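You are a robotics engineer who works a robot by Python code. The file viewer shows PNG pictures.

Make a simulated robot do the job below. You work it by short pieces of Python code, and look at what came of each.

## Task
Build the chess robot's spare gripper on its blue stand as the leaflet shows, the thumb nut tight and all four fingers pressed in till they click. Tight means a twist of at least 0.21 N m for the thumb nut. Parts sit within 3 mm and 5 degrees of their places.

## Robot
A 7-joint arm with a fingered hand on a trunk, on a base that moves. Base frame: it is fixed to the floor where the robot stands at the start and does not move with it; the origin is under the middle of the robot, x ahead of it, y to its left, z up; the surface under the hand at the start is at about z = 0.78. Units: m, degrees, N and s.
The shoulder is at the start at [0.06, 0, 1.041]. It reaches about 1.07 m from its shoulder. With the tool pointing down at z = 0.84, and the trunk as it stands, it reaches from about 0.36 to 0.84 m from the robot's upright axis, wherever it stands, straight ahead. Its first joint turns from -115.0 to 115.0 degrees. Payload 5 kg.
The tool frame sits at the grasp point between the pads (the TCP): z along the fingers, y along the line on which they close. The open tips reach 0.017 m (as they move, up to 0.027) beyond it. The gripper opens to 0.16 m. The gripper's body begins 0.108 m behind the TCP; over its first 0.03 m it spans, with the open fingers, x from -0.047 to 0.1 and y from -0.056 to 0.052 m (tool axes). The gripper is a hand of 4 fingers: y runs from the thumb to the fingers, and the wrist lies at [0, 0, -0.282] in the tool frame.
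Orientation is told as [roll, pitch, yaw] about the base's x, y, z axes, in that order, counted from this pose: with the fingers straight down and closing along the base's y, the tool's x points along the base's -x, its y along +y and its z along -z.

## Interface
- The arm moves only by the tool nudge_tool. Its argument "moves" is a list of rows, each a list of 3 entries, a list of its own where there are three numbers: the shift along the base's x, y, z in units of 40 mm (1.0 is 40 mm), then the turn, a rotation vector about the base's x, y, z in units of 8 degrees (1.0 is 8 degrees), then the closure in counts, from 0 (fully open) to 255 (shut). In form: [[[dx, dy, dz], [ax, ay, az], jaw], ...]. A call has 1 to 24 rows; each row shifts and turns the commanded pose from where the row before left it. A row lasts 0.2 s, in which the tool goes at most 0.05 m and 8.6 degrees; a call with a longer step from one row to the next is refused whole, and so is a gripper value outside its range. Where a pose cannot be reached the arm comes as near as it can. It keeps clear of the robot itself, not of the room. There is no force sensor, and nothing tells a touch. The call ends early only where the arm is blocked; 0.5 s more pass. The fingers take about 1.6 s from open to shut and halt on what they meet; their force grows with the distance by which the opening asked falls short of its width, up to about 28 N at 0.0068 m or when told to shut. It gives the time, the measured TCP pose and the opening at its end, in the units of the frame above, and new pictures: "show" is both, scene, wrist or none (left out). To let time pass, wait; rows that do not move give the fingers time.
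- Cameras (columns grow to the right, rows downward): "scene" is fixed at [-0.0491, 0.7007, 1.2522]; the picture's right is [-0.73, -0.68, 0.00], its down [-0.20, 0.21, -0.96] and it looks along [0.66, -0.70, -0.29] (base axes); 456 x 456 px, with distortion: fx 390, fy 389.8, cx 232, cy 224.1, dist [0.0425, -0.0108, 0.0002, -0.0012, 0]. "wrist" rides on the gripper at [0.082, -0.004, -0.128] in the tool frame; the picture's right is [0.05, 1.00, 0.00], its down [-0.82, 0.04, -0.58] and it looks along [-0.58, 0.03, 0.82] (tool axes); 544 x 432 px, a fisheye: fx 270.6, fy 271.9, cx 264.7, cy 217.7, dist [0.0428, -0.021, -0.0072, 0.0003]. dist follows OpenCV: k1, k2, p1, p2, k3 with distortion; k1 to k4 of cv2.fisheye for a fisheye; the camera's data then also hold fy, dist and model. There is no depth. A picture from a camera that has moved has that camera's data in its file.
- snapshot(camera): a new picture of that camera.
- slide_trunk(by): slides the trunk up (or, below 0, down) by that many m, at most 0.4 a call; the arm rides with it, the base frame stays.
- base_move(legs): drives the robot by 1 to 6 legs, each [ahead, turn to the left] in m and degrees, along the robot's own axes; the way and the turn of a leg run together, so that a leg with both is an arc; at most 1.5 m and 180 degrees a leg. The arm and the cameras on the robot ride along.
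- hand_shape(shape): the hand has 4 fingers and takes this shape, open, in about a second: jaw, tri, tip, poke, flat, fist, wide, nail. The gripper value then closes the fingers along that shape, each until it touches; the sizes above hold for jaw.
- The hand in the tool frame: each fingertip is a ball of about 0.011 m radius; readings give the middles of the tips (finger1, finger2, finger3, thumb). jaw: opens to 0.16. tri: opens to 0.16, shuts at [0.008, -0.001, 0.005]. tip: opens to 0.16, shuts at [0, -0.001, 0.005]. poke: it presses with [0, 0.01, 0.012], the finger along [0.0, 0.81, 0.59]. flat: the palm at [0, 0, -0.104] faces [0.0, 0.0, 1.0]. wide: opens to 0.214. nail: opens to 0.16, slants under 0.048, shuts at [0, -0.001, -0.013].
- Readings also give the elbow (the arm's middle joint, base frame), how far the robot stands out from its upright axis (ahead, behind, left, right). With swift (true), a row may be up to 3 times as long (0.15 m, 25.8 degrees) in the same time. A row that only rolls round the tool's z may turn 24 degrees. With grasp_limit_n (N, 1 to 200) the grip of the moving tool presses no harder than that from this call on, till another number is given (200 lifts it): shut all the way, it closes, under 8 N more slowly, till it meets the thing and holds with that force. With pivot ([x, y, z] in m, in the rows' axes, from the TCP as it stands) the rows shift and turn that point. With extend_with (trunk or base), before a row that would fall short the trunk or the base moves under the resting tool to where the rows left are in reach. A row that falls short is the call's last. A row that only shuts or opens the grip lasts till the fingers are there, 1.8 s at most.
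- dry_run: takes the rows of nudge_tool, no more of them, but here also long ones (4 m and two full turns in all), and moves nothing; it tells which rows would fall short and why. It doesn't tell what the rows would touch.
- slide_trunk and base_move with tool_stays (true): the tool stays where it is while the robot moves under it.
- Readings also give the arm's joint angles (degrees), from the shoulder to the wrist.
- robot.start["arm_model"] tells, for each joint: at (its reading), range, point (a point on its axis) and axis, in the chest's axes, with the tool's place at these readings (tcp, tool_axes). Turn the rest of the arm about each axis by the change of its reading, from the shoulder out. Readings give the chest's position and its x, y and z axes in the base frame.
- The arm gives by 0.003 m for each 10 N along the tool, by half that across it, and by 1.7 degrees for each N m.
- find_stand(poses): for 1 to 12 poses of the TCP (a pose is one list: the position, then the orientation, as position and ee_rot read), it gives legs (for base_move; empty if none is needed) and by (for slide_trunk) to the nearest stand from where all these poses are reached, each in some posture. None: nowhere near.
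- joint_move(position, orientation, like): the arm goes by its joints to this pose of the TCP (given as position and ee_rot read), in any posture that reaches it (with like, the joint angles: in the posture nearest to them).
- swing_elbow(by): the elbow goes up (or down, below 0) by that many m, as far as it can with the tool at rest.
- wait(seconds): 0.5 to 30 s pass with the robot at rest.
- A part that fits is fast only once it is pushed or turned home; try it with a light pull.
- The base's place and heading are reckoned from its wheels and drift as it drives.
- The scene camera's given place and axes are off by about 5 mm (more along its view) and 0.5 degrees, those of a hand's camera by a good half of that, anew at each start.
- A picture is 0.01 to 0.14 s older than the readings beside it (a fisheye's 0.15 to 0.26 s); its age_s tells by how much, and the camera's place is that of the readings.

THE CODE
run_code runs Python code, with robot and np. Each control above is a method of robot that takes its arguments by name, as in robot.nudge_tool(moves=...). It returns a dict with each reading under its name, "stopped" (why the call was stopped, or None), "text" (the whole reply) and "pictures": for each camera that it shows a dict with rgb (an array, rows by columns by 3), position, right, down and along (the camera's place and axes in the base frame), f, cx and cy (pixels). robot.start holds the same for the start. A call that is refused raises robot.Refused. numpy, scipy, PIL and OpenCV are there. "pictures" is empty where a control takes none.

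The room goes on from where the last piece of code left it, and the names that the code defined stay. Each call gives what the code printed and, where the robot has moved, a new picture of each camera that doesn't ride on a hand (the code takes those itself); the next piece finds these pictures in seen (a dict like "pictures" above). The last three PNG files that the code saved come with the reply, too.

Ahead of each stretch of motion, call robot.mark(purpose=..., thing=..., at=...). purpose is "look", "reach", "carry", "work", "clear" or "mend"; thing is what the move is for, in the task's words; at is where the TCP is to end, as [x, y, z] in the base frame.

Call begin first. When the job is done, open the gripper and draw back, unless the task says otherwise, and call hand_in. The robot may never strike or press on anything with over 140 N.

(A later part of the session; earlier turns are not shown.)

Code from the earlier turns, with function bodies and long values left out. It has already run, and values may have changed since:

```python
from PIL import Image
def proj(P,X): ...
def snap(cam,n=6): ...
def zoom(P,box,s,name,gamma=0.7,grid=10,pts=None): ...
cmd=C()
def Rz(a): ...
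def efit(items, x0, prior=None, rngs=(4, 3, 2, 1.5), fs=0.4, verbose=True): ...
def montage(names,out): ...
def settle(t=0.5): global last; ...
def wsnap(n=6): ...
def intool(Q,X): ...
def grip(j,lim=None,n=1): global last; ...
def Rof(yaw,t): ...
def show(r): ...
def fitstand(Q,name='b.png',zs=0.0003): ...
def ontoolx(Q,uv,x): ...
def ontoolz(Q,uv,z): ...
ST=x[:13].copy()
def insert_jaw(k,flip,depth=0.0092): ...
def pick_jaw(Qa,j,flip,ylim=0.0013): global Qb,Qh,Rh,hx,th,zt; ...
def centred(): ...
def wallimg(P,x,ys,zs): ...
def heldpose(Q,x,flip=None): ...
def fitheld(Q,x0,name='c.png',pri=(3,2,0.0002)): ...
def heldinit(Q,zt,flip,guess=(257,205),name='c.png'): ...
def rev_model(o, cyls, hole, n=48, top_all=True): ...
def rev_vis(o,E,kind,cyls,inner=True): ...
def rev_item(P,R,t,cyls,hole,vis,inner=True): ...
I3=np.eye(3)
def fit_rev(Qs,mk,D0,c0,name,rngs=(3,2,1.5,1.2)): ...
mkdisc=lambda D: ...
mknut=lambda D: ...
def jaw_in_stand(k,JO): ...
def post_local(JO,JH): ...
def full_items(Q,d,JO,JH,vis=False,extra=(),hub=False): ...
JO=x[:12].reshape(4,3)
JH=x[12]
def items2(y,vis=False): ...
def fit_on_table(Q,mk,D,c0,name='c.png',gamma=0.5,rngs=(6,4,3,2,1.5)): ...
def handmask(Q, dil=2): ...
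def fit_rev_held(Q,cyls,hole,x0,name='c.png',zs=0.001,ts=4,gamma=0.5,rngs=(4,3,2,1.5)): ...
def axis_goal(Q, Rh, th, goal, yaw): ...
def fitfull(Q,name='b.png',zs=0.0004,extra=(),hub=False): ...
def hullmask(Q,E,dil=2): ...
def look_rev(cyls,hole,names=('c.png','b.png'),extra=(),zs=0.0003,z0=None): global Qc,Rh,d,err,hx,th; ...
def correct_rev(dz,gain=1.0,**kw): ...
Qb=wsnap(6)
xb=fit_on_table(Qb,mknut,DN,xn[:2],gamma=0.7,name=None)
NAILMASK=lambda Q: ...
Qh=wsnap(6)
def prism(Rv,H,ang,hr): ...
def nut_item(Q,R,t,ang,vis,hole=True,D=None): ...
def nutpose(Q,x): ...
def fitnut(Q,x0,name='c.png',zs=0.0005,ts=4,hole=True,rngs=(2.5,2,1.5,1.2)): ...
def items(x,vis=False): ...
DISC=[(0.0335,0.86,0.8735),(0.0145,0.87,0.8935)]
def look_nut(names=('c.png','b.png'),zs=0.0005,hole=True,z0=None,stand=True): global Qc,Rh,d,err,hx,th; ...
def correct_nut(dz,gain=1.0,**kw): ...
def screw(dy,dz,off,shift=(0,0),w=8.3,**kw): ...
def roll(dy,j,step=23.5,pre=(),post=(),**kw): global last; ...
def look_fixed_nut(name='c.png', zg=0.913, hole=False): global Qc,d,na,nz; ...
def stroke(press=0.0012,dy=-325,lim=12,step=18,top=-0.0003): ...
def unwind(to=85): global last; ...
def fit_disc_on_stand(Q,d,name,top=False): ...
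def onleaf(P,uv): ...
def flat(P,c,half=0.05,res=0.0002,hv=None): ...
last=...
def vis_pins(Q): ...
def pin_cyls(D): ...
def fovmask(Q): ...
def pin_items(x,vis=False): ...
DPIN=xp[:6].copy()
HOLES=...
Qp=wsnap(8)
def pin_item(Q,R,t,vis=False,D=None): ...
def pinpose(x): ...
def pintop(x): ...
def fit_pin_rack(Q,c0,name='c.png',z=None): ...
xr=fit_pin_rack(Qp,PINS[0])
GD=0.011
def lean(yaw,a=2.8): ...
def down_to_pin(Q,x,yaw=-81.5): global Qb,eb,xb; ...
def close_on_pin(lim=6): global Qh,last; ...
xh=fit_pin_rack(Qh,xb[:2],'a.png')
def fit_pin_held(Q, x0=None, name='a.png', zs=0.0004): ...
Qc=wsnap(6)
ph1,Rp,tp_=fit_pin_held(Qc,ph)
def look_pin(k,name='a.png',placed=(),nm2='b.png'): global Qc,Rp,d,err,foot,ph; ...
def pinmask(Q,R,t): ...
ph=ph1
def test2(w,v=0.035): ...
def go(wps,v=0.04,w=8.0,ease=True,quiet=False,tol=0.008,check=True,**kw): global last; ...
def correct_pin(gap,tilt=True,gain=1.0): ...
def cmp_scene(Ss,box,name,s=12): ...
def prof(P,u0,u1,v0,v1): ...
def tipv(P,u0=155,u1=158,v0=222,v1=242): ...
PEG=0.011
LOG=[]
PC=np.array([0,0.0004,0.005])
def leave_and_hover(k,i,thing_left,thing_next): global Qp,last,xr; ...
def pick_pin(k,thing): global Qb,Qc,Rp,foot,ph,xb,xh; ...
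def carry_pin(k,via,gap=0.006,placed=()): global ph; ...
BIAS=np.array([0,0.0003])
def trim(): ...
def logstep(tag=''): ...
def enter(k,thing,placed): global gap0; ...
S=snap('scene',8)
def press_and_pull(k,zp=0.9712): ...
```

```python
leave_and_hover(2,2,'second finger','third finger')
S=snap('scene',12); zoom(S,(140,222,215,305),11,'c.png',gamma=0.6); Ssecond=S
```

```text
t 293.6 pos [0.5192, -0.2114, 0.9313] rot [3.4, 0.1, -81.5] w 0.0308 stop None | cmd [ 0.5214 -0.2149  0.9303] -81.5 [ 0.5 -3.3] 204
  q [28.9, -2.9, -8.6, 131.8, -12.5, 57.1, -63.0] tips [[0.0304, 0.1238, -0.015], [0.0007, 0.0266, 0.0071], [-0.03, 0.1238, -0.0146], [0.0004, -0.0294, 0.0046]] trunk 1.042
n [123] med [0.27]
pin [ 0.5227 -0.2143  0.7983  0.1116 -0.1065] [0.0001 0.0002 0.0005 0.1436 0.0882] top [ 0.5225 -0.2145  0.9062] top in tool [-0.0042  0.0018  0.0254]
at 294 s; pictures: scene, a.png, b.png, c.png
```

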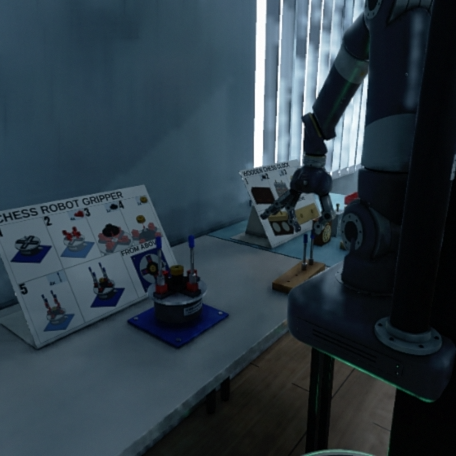

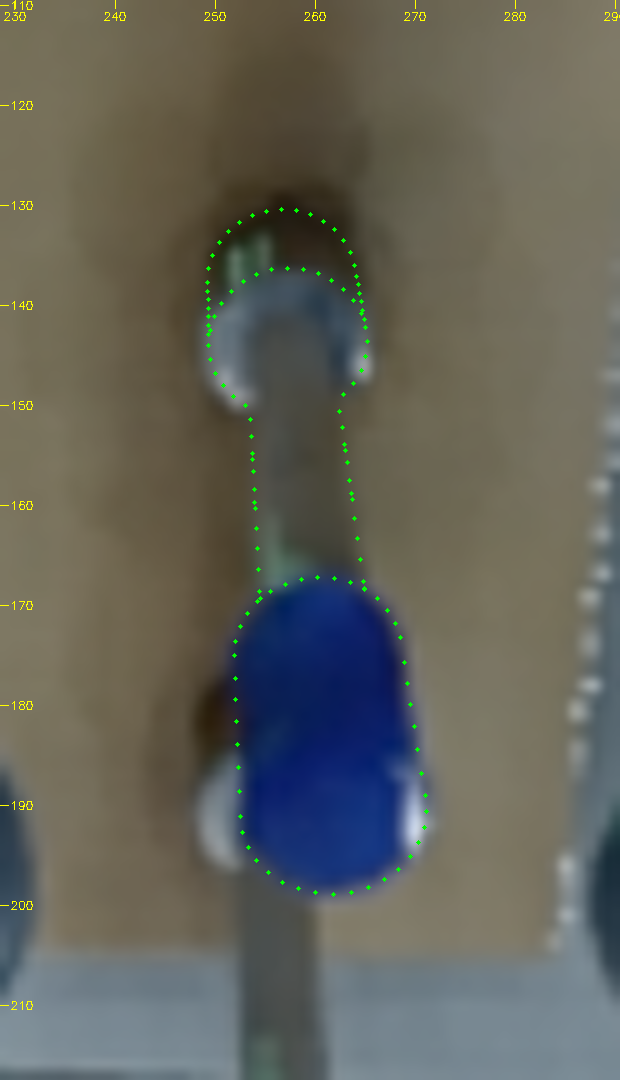

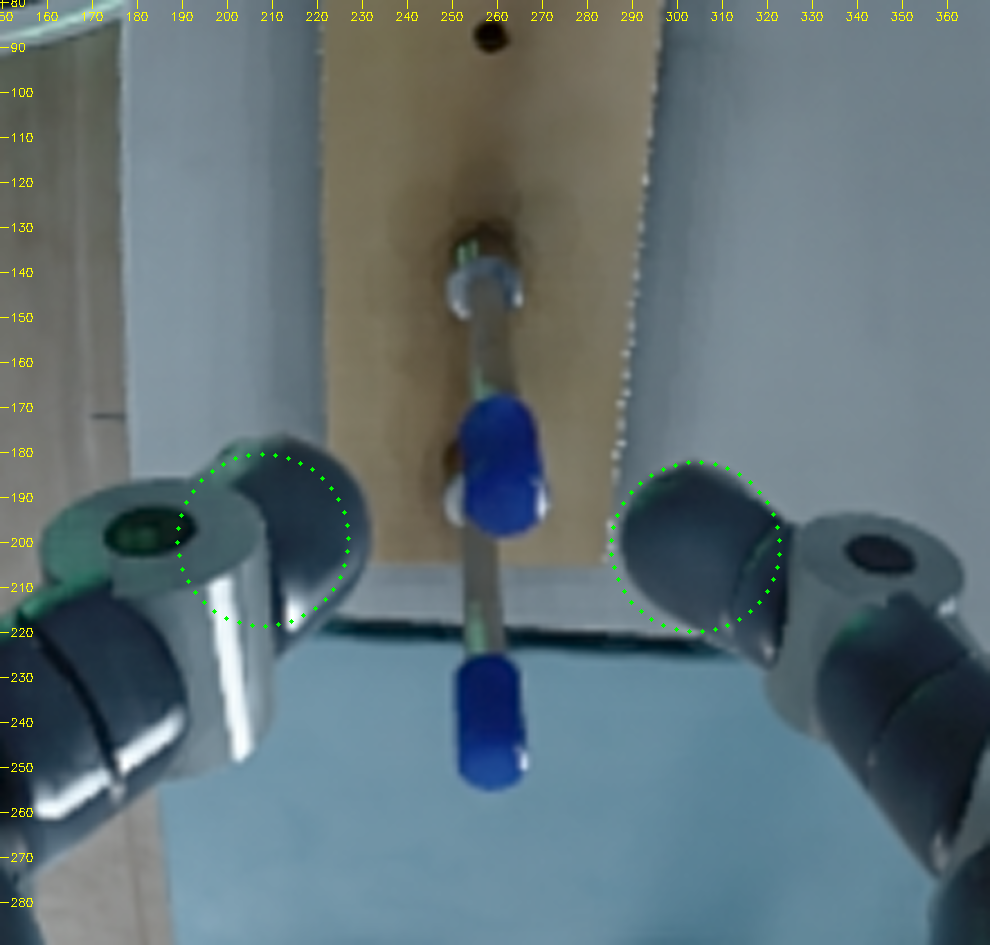

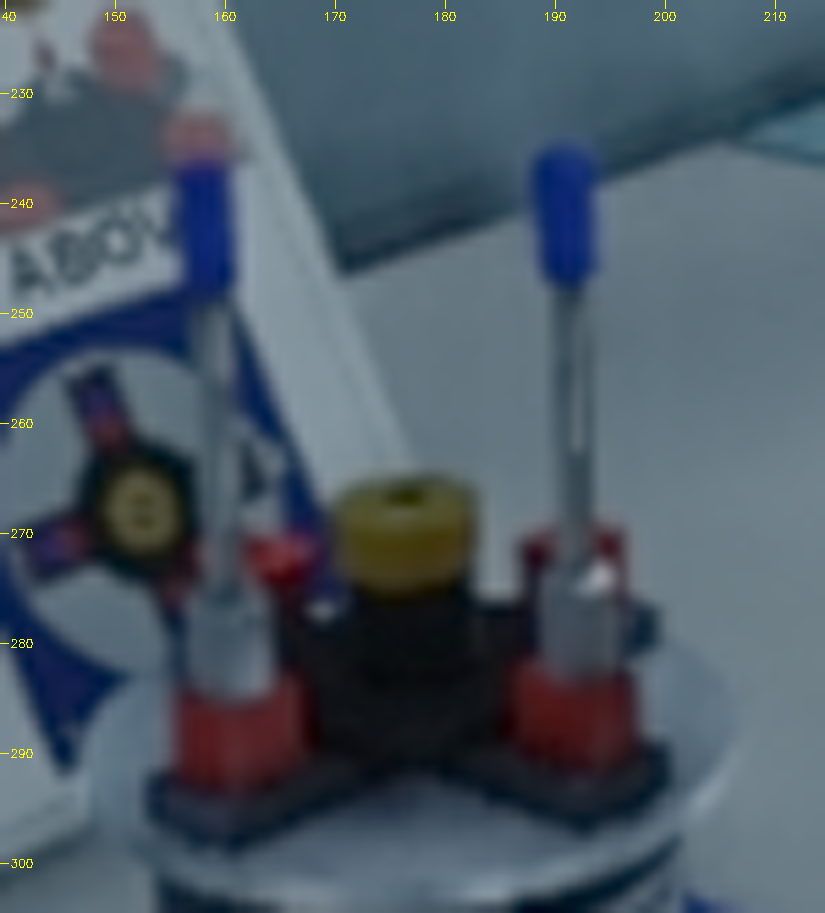

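```python
def pick_pin(k,thing,soft=False):
    global Qb,xb,xh,ph,Rp,foot,Qc,Qs_
    tgt=pintop(xr)-[0,0,GD]-Qp['tR']@PC; tgt=tgt+0.5*(cmd.p-Qp['tp'])
    go([(tgt+[0,0,0.018],None,None),(tgt,None,None)],v=0.012,quiet=True); settle()
    Qb=wsnap(6); Qb['mask']=handmask(Qb); xb=fit_pin_rack(Qb,xr[:2],None); e=intool(Qb,pintop(xb)-[0,0,GD])-PC; print('off centre mm',e*1000)
    if np.abs(e).max()>0.003: return False
    close_on_pin(); xh=fit_pin_rack(Qh,xb[:2],'a.png'); ph=np.r_[intool(Qh,pintop(xh)),0,0]
    if not(0.005<last['width']<0.011) or abs(ph[0])>0.002: return False
    robot.mark(purpose='carry',thing=thing,at=[*map(float,HOLES[k,:2]),0.987]); z1=cmd.p[2]+0.024
    if soft:
        go([(cmd.p+[0,0,0.006],None,None)],v=0.002,grasp_limit_n=2.5); Qs_=wsnap(4)
    go([((*cmd.p[:2],z1),None,None)],v=0.008,grasp_limit_n=12)
    Qc=wsnap(6); Qc['mask']=handmask(Qc); ph,Rp,foot=fit_pin_held(Qc,ph,'b.png'); return True
ok=pick_pin(0,'third finger',soft=True); print(ok)
if ok:
    ns=[]
    for i,Q in enumerate([Qh,Qs_,Qc]): zoom(Q,(232,115,282,235),7,f't{i}.png',gamma=0.6); ns.append(f't{i}.png')
    montage(ns,'c.png'); print(Qh['tp'],Qs_['tp'],Qc['tp'])
    for n in ('a.png','b.png','c.png'): Image.open(n).save(n)
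```

```text
t 295.3 pos [0.5232, -0.2154, 0.8999] rot [3.4, 0.2, -81.5] w 0.0308 stop None | cmd [ 0.5232 -0.2166  0.8996] -81.5 [ 0.5 -3.3] 204
  q [28.9, 1.2, -8.9, 133.1, -9.5, 50.9, -62.5] tips [[0.0304, 0.1238, -0.015], [0.0007, 0.0266, 0.0071], [-0.03, 0.1238, -0.0146], [0.0004, -0.0294, 0.0046]] trunk 1.042
n [128] med [0.17]
pin [ 0.5222 -0.2152  0.7982  0.2302  0.2059] [0.0001 0.0002 0.0004 0.1377 0.0687] top [ 0.5226 -0.2157  0.906 ] top in tool [-0.0003  0.0002 -0.0063]
off centre mm [-0.3108 -0.825  -0.2752]
t 297.0 pos [0.5232, -0.2154, 0.8996] rot [3.4, 0.2, -81.5] w 0.0104 stop None | cmd [ 0.5232 -0.2166  0.8996] -81.5 [ 0.5 -3.3] 255
  q [28.9, 1.2, -8.9, 133.1, -9.5, 50.9, -62.5] tips [[0.0309, 0.1145, -0.0058], [0.0004, 0.0133, 0.0057], [-0.0295, 0.1139, -0.0062], [-0.0003, -0.0182, 0.0042]] trunk 1.042
n [110] med [0.28]
pin [ 0.5223 -0.2151  0.7988  0.2496  0.0526] [0.0001 0.0002 0.0005 0.1612 0.0857] top [ 0.5224 -0.2156  0.9066] top in tool [-0.0002  0.     -0.0071]
t 298.3 pos [0.5223, -0.2175, 0.9052] rot [3.4, 0.1, -81.5] w 0.0084 stop None | cmd [ 0.5232 -0.2166  0.9056] -81.5 [ 0.5 -3.3] 255
  q [29.0, 0.7, -9.0, 132.7, -10.0, 51.9, -62.9] tips [[0.0298, 0.1109, -0.0044], [0.0007, 0.0149, 0.0059], [-0.0302, 0.111, -0.004], [0.0003, -0.0192, 0.0035]] trunk 1.042
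t 299.6 pos [0.5232, -0.2171, 0.9234] rot [3.4, 0.1, -81.5] w 0.0084 stop None | cmd [ 0.5232 -0.2166  0.9236] -81.5 [ 0.5 -3.3] 255
  q [28.9, -1.2, -9.0, 131.5, -11.6, 55.5, -63.3] tips [[0.0308, 0.0979, 0.0026], [0.0, 0.014, 0.0052], [-0.0294, 0.1015, 0.0013], [0.0002, -0.0171, 0.0044]] trunk 1.042
n [111] med [0.28]
held: top in tool [-0.13  0.46 -7.01] lean [0.25 0.42] +- [0.12 0.09] foot [ 0.5225 -0.216   0.8226]
True
[ 0.5227 -0.2153  0.8995] [ 0.5227 -0.2168  0.9047] [ 0.5233 -0.2164  0.9234]
at 300 s; pictures: scene, a.png, b.png, c.png
```

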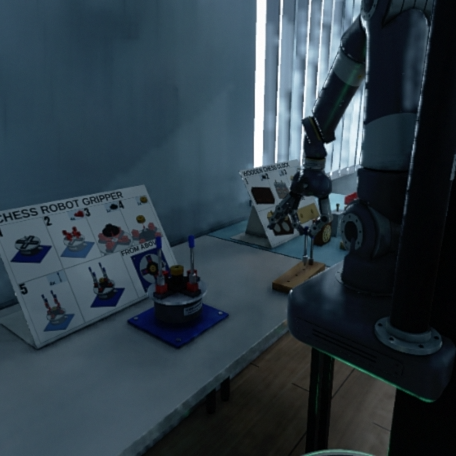

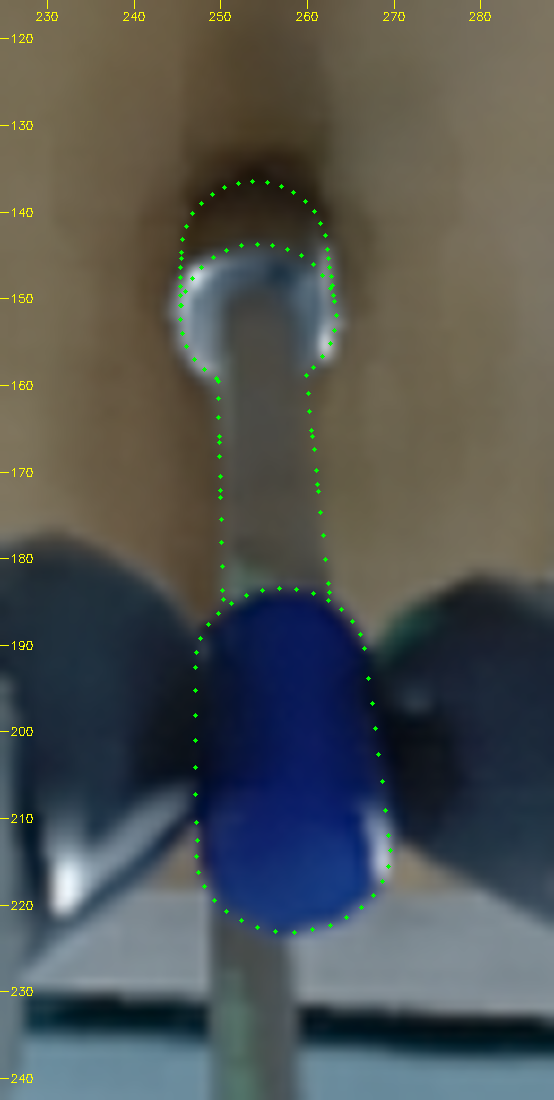

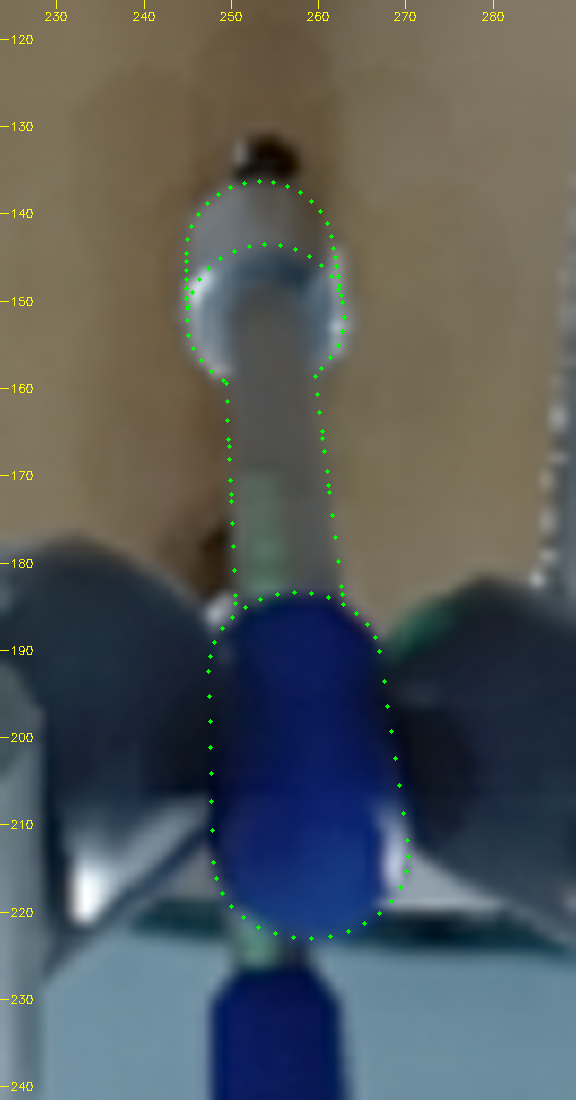

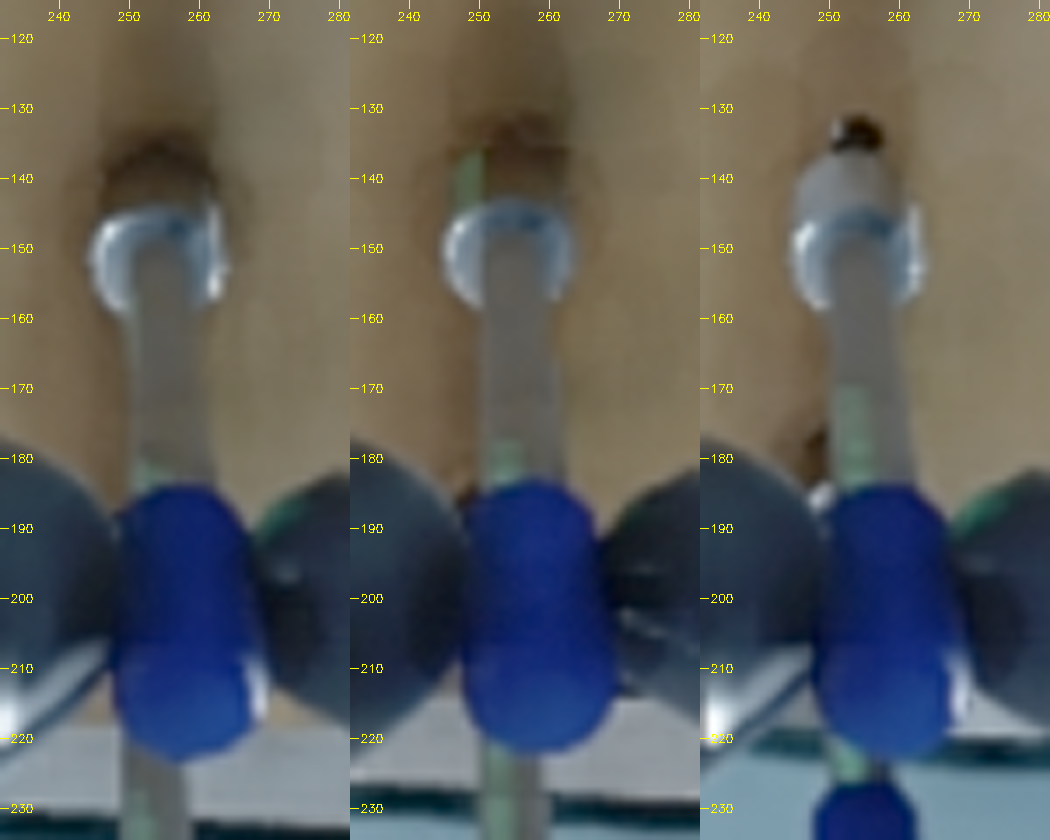

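```python
TPUT=lean(-85,5.0)
def carry_pin(k,via,gap=0.006,placed=()):
    global ph
    ph=np.r_[ph[0],ph[1]+0.001,ph[2],0,0]
    tgt=HOLES[k]+[0,-0.001,gap+PEG+DPIN[5]]-Rof(-85,TPUT)@ph[:3]; p=cmd.p.copy()
    w=[((p[0]+0.008,p[1]+0.02,p[2]+0.022),None,None)]+[((x,y,z),-85,None,TPUT) for x,y,z in via]+[((*tgt[:2],1.021),-85,None,TPUT)]
    go(w,v=0.035,quiet=True,grasp_limit_n=28); go([(tgt,None,None)],v=0.011,quiet=True); settle()
    return look_pin(k,placed=placed)
carry_pin(0,[(0.60,0.0,1.01),(0.642,0.11,1.031),(0.647,0.185,1.03)],placed=(1,2))
S=snap('scene',8); zoom(S,(140,205,215,305),9,'c.png',gamma=0.6)
```

```text
t 304.5 pos [0.6463, 0.2011, 1.0025] rot [5.0, 0.0, -84.9] w 0.008 stop None | cmd [0.6467 0.2006 1.003 ] -85.0 [ 0.4 -5. ] 255
  q [2.6, 5.8, 31.0, 111.5, -24.8, 69.4, 6.7] tips [[0.0299, 0.0952, 0.0034], [0.0002, 0.0128, 0.0061], [-0.0294, 0.0946, 0.005], [-0.0005, -0.016, 0.0033]] trunk 1.0421
n [105] med [0.18]
held: top in tool [-0.32  1.14 -6.81] lean [ 0.29 -0.18] +- [0.12 0.09] foot [0.647  0.2015 0.9015]
n [120] med [0.17]
stand shift [ 0.0001 -0.0007 -0.      0.1288  0.0127  0.0435] [0.0001 0.0001 0.0002]
peg end - hole, mm [0.17 0.33 5.23] | foot above post 16.2 mm
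at 304 s; pictures: scene, a.png, b.png, c.png
```

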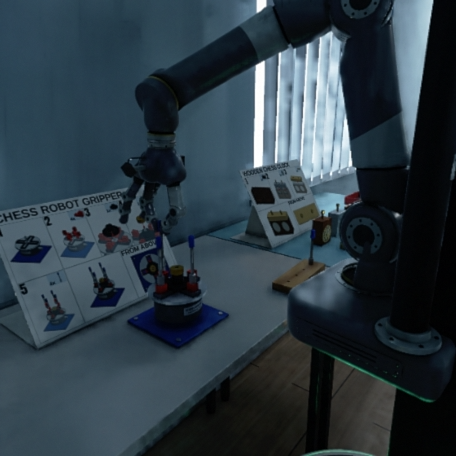

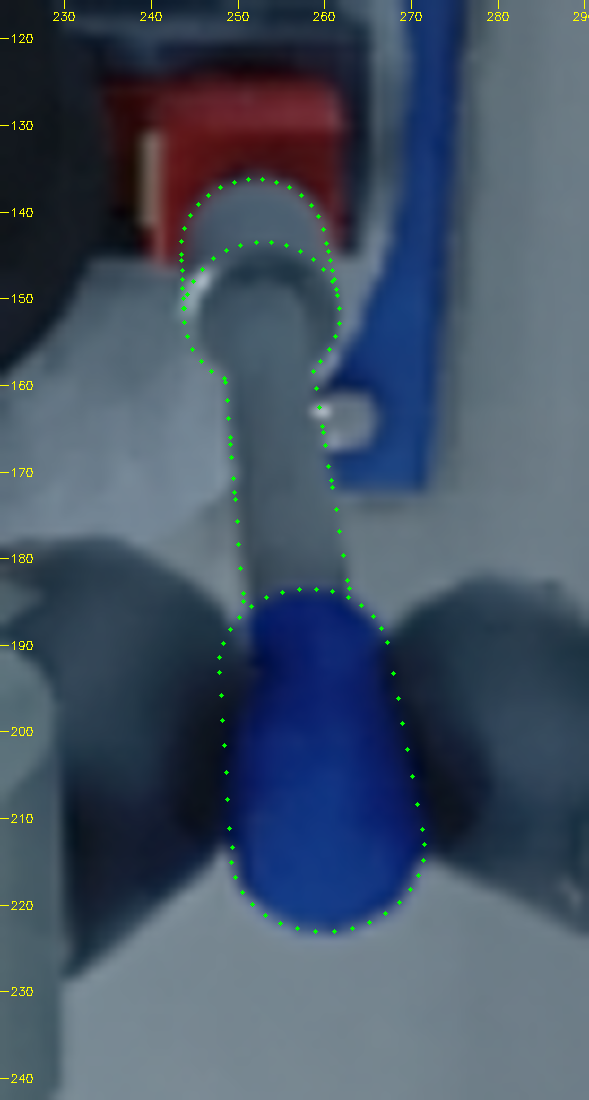

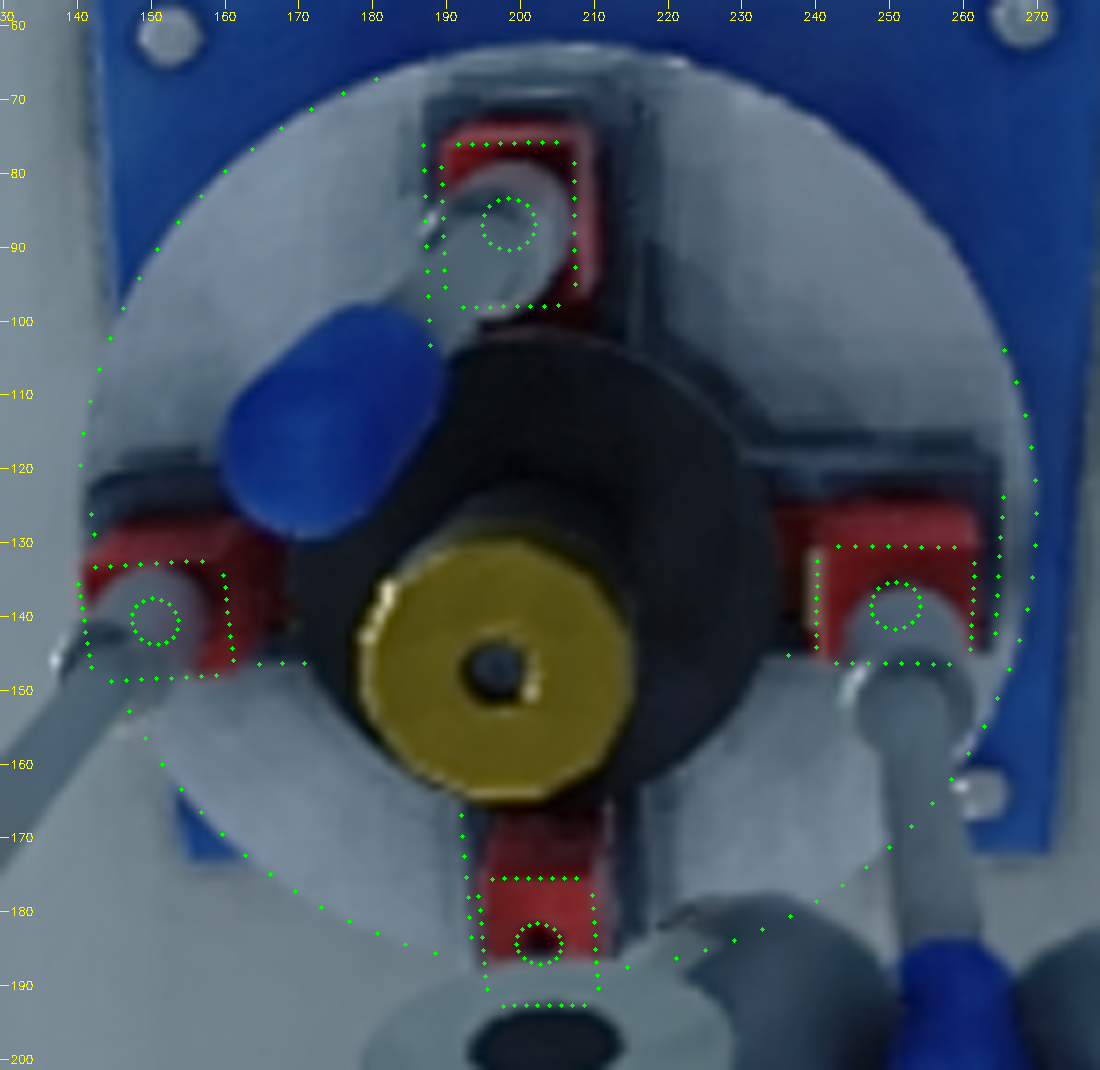

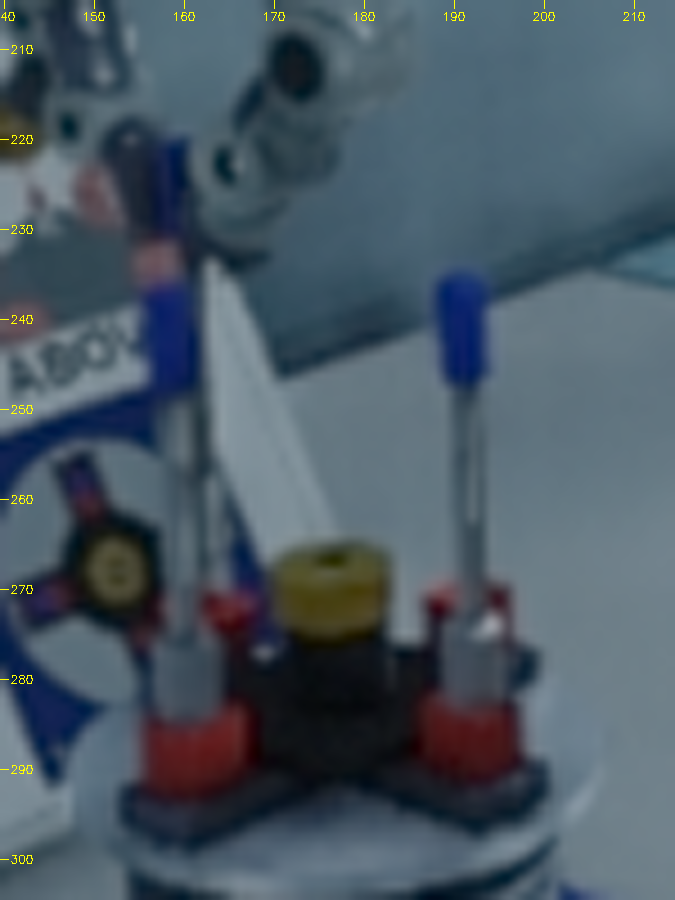

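```python
def press_and_pull(k):
    o=ph[2]+0.0054   # deeper or shallower grip than on the second finger
    go([((*cmd.p[:2],0.984+o),None,None),((*cmd.p[:2],0.9712+o),None,None)],v=0.0035,quiet=True,tol=0.03,check=False); g=logstep('press')
    go([((*cmd.p[:2],0.9848+o),None,None)],v=0.005,quiet=True,tol=0.03,check=False); logstep('eased')
    grip(255,2.5)
    go([((*cmd.p[:2],0.9922+o),None,None)],v=0.002,quiet=True,tol=0.03,check=False); logstep('pull')
    u=proj(LOG[-1][2],[HOLES[k]+[0,0,-0.02],HOLES[k]+[0,0,0.125]]); box=(int(u[:,0].min()-11),int(u[1,1]),int(u[:,0].max()+12),int(u[0,1]+2))
    ns=[]
    for i,L in enumerate(LOG[-3:]): zoom(L[1],(232,115,282,235),6,f't{i}.png',gamma=0.6); ns.append(f't{i}.png')
    montage(ns,'b.png'); cmp_scene([L[2] for L in LOG[-3:]],box,'c.png',13); zoom(LOG[-1][1],(60,20,400,290),3.2,'a.png',gamma=0.6)
    for n in ('b.png','c.png'): Image.open(n).save(n)
g=enter(0,'third finger',(1,2))
if g<0.0012 and np.linalg.norm(err[:2]-BIAS)<0.0008 and err[2]<-0.003: press_and_pull(0)
else: print('not pressed')
```

```text
entered cmd 0.9933 tcp 0.9929 give -0.5 xy [0.6469 0.2011] w 0.008 thumb [ -0.5 -16.    3.3] f [ 0.2 12.8  6.1]
n [105] med [0.25]
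held: top in tool [-0.4   1.09 -6.7 ] lean [ 0.3  -0.27] +- [0.12 0.09] foot [0.648  0.2013 0.8918]
n [109] med [0.13]
stand shift [ 0.001  -0.0005 -0.0007 -0.0293  0.0635 -0.0168] [0.0001 0.0001 0.0002]
peg end - hole, mm [ 0.26  0.02 -3.8 ] | foot above post 7.2 mm
press cmd 0.9699 tcp 0.9831 give 13.2 xy [0.647  0.2021] w 0.0105 thumb [  0.4 -13.9   2.7] f [ 0.5 14.5  5.4]
eased cmd 0.9835 tcp 0.9851 give 1.6 xy [0.6468 0.2019] w 0.0101 thumb [  0.3 -14.4   2.5] f [ 0.3 12.5  5. ]
t 309.3 pos [0.6468, 0.2013, 0.9857] rot [5.1, 0.0, -84.9] w 0.009 stop None | cmd [0.6466 0.2006 0.9835] -85.0 [ 0.4 -5. ] 255
  q [2.1, 7.0, 30.8, 112.9, -24.7, 66.3, 8.6] tips [[0.03, 0.0934, 0.0051], [0.0004, 0.014, 0.0055], [-0.0299, 0.092, 0.0046], [-0.0009, -0.0155, 0.0031]] trunk 1.0404
pull cmd 0.9909 tcp 0.9902 give -0.7 xy [0.6467 0.2008] w 0.0076 thumb [  0.6 -17.6   4.5] f [-0.5 13.5  6.9]
at 311 s; pictures: scene, a.png, b.png, c.png
```

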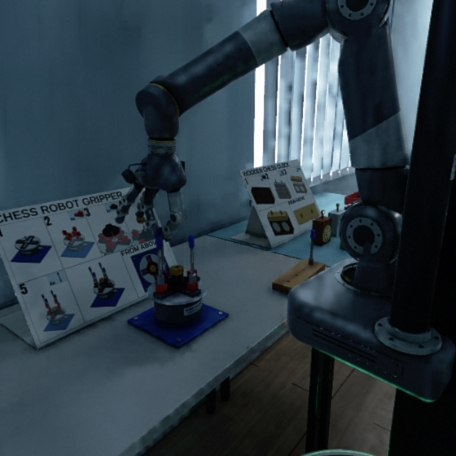

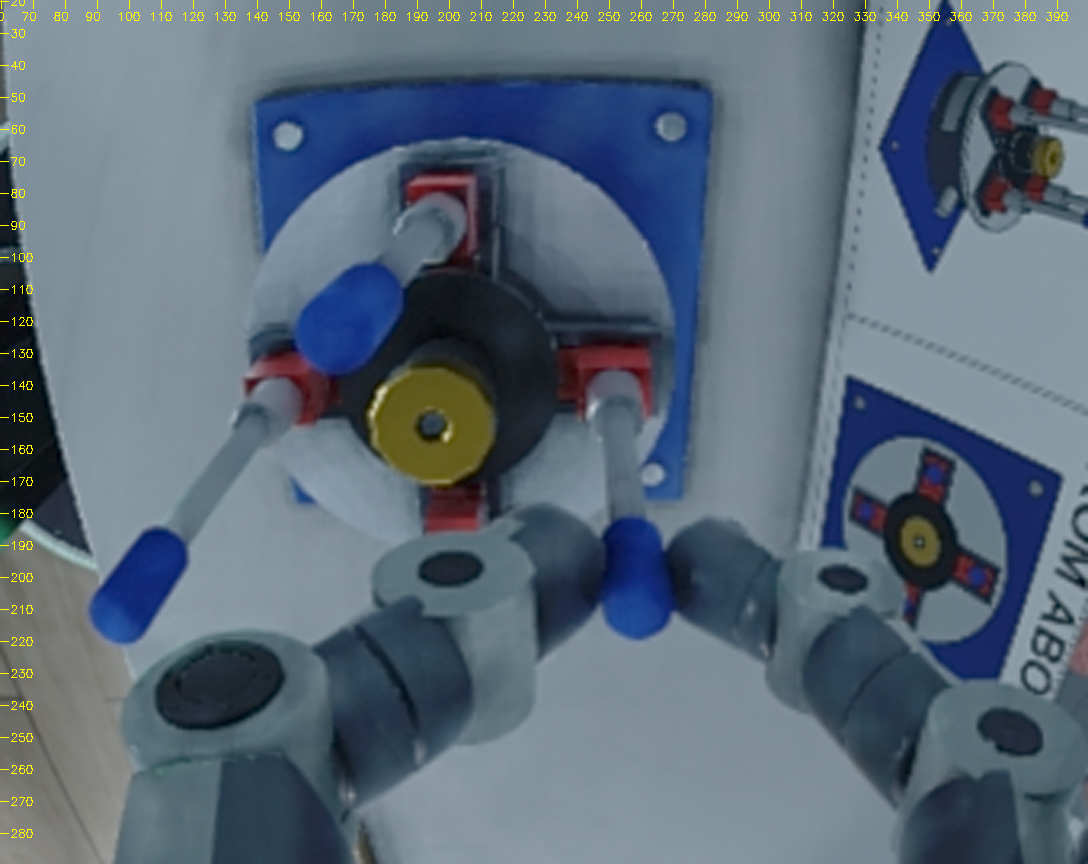

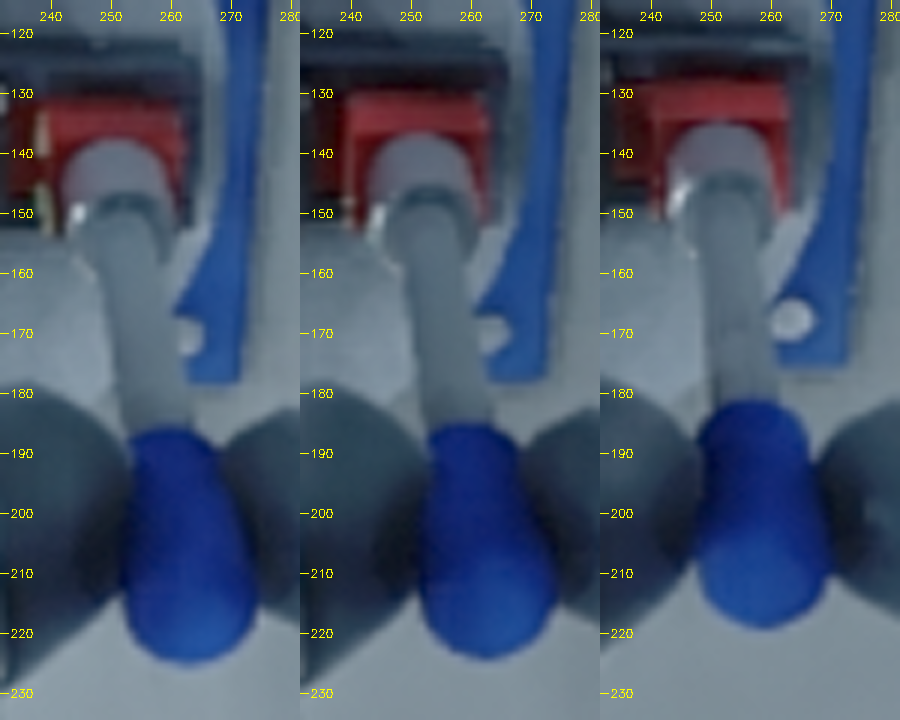

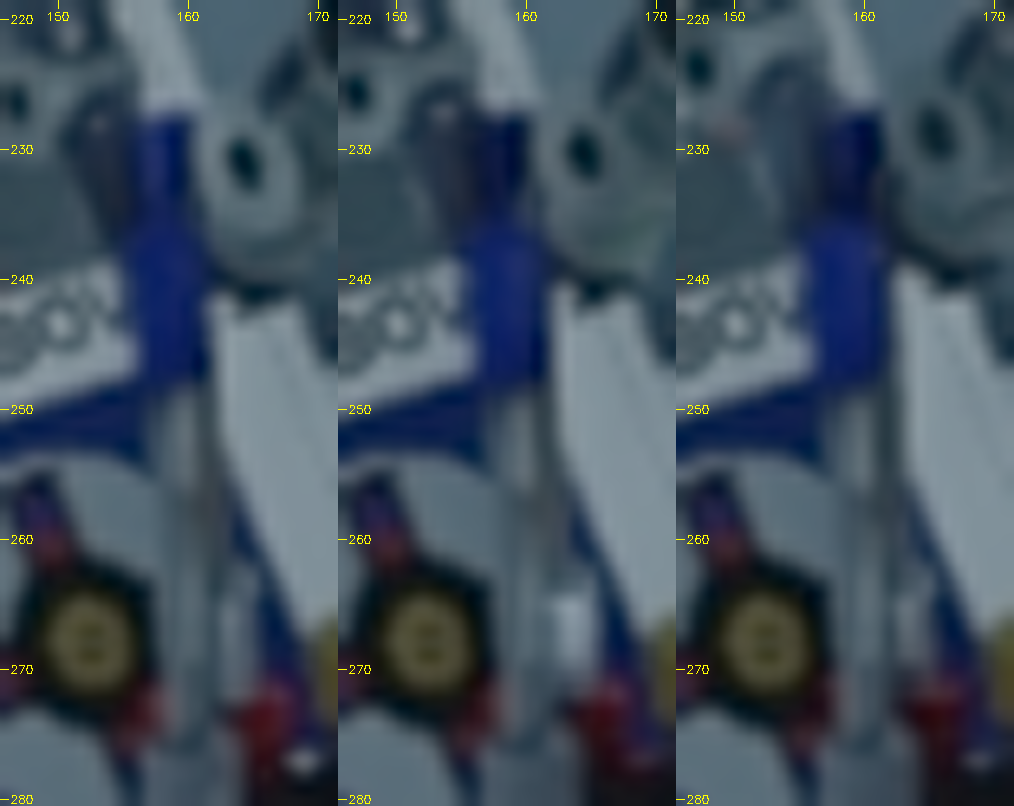

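```python
for L in LOG[-3:]:
    p=prof(L[2],158,160,222,232); print(np.round(p.mean(1)).astype(int))
leave_and_hover(0,3,'third finger','fourth finger')
S=snap('scene',12); zoom(S,(140,215,215,305),10,'c.png',gamma=0.6); Sthird=S
```

```text
[97 99 95 98 98 63 27 18 19 19]
[94 95 89 90 87 51 16  9 10  9]
[85 86 84 77 56 35 18 14 14 14]
t 316.2 pos [0.5296, -0.2652, 0.9296] rot [3.2, 0.0, -81.3] w 0.0304 stop None | cmd [ 0.5288 -0.2646  0.9303] -81.5 [ 0.5 -3.3] 204
  q [30.1, 3.3, -13.2, 125.4, -11.1, 58.0, -70.3] tips [[0.0297, 0.1253, -0.0156], [0.0002, 0.027, 0.007], [-0.0296, 0.1242, -0.0149], [0.0005, -0.0288, 0.005]] trunk 1.0401
n [124] med [0.27]
pin [ 0.5307 -0.2643  0.798   0.2498  0.1517] [0.0001 0.0002 0.0005 0.134  0.0768] top [ 0.531  -0.2648  0.9059] top in tool [-0.0004  0.0009  0.0241]
at 316 s; pictures: scene, a.png, b.png, c.png
```

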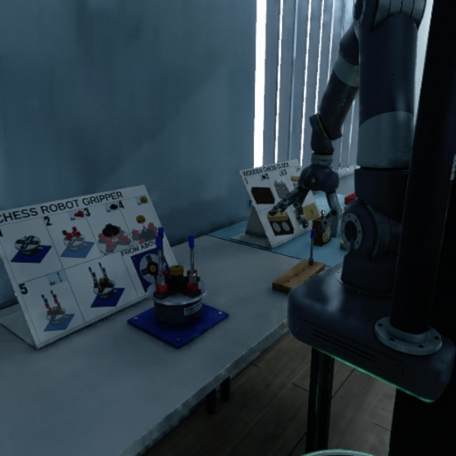

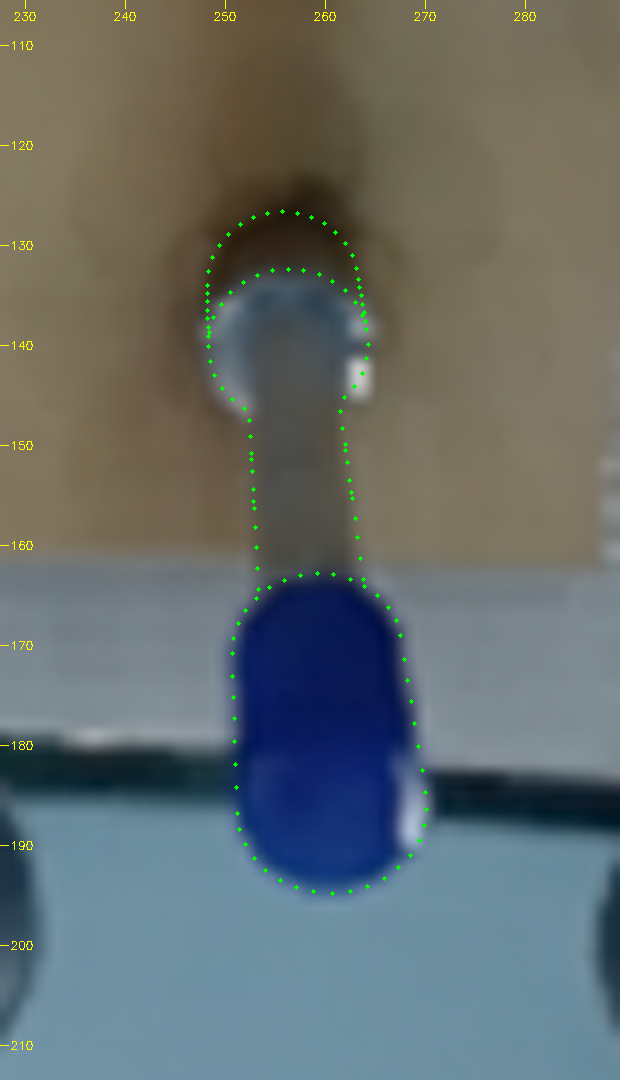

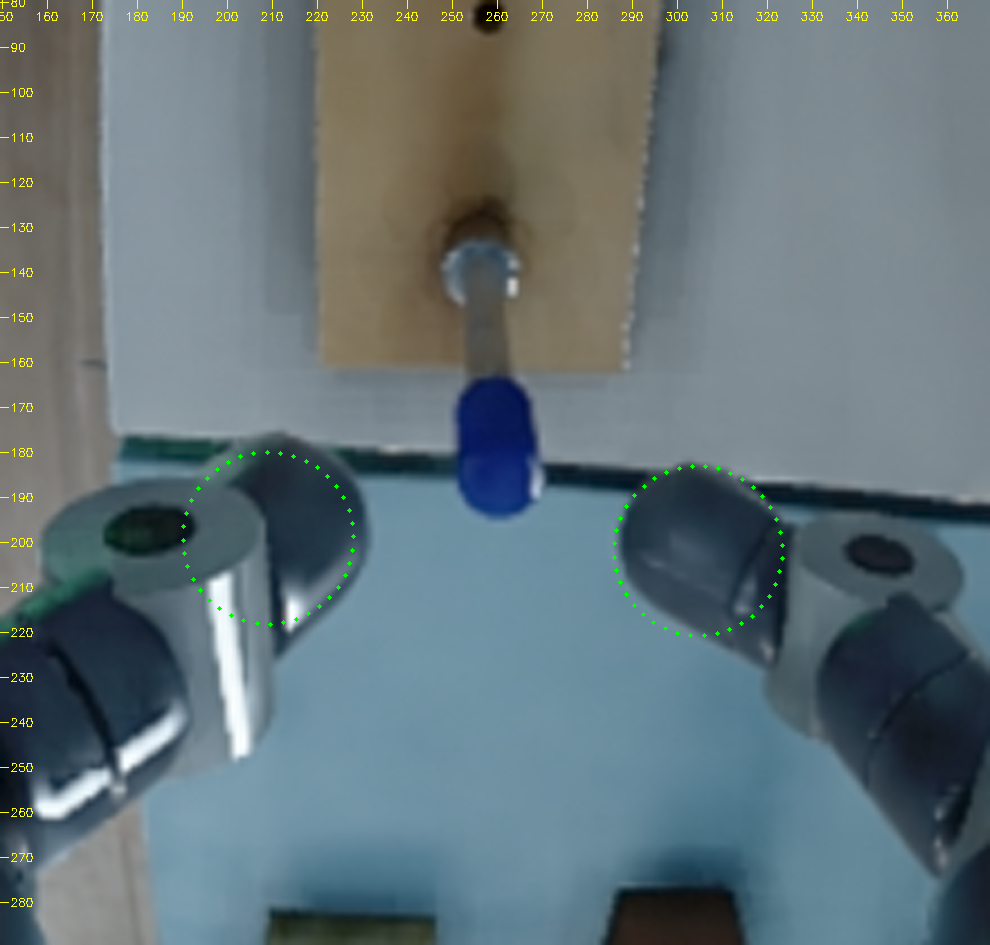

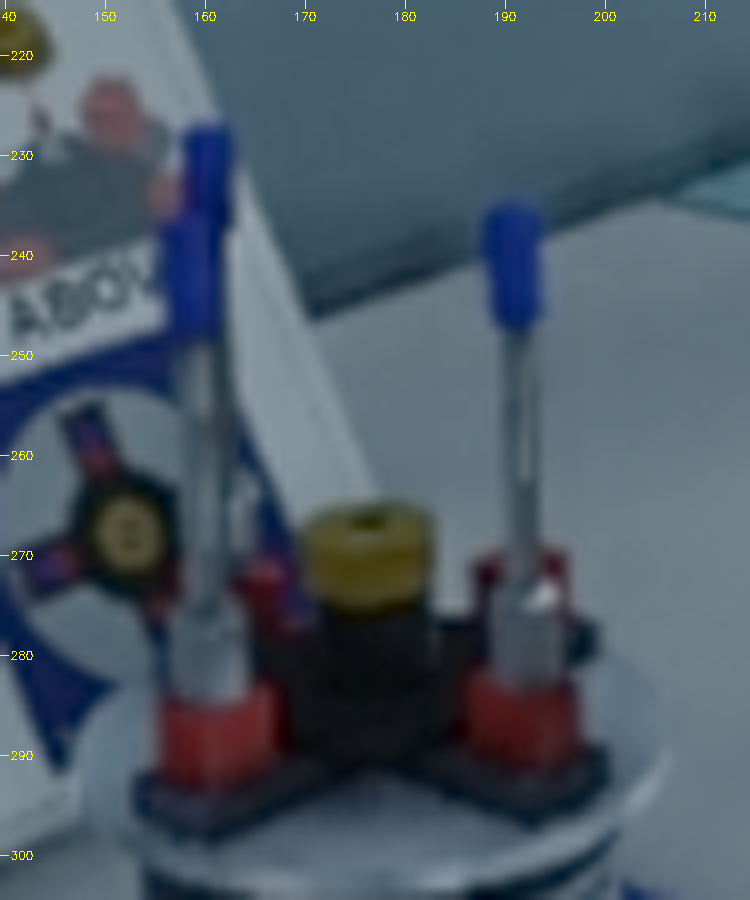

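```python
Ss=[L[2] for L in LOG[-3:]]+[Sthird]
cmp_scene(Ss,(152,220,168,242),'a.png',18)
for P in Ss:
    print([np.round(P['rgb'][223:231,u,1]).astype(int).tolist() for u in (159,160,161)])
ns=[]
for i,L in enumerate(LOG[-3:]): zoom(L[1],(236,122,268,160),12,f't{i}.png',gamma=0.6); ns.append(f't{i}.png')
montage(ns,'b.png')
for L in LOG[-3:]:
    Q=L[1]; Q['mask']=handmask(Q)|pinmask(Q,I3,HOLES[0])|pinmask(Q,I3,HOLES[1])|pinmask(Q,I3,HOLES[2]); dd=fitfull(Q,None,extra=DISC+[(0.0175,0.892,0.911)])
    Q['mask']=handmask(Q); hole=np.r_[ST[:2],ST[3]+JH]+dd[:3]+Rz(ST[2]+dd[3])@jaw_in_stand(0,JO)[1]
    items=lambda x,vis=False:[pin_item(Q,*pinpose(x),vis)]
    x,sd=efit(items,np.r_[hole,0,0],prior=lambda x:np.r_[(x[:2]-hole[:2])/0.0001,(x[2]-hole[2])/0.003,x[3:]/2],rngs=(4,3,2,1.5,1.2)); print((x[:3]-hole)*1000,x[3:],sd[2]*1000)
for n in ('a.png','b.png'): Image.open(n).save(n)
```

```text
[[102, 102, 102, 94, 54, 16, 5, 5], [82, 93, 101, 98, 60, 26, 22, 22], [58, 62, 73, 86, 72, 59, 62, 61]]
[[98, 95, 93, 82, 44, 9, 3, 3], [80, 86, 91, 85, 49, 20, 15, 16], [58, 62, 69, 74, 59, 48, 48, 49]]
[[90, 90, 88, 68, 32, 9, 7, 6], [74, 82, 88, 73, 32, 4, 2, 2], [56, 60, 64, 59, 30, 14, 9, 6]]
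[[99, 98, 98, 87, 53, 20, 11, 11], [80, 88, 94, 86, 48, 18, 13, 13], [55, 60, 67, 73, 46, 19, 13, 13]]
n [94] med [0.17]
stand shift [ 0.0005 -0.0003 -0.0004 -0.1153  0.0491 -0.0301] [0.0001 0.0001 0.0002]
n [101] med [0.32]
[ 0.3448  0.0875 -0.3724] [-0.3274  0.7515] 0.47071344391696496
n [94] med [0.13]
stand shift [-0.0004 -0.0002  0.0005 -0.1403 -0.0458 -0.0068] [0.0001 0.0001 0.0002]
n [102] med [0.39]
[0.2644 0.0417 0.404 ] [-0.3974  1.1751] 0.48917534612163605
n [99] med [0.19]
stand shift [ 0.0003 -0.0008  0.0003 -0.0737  0.062   0.1053] [0.0001 0.0001 0.0002]
n [112] med [0.24]
[ 0.1295 -0.0153  0.2981] [ 0.1432 -0.2579] 0.46606089917265964
at 316 s; pictures: t2.png, a.png, b.png
```

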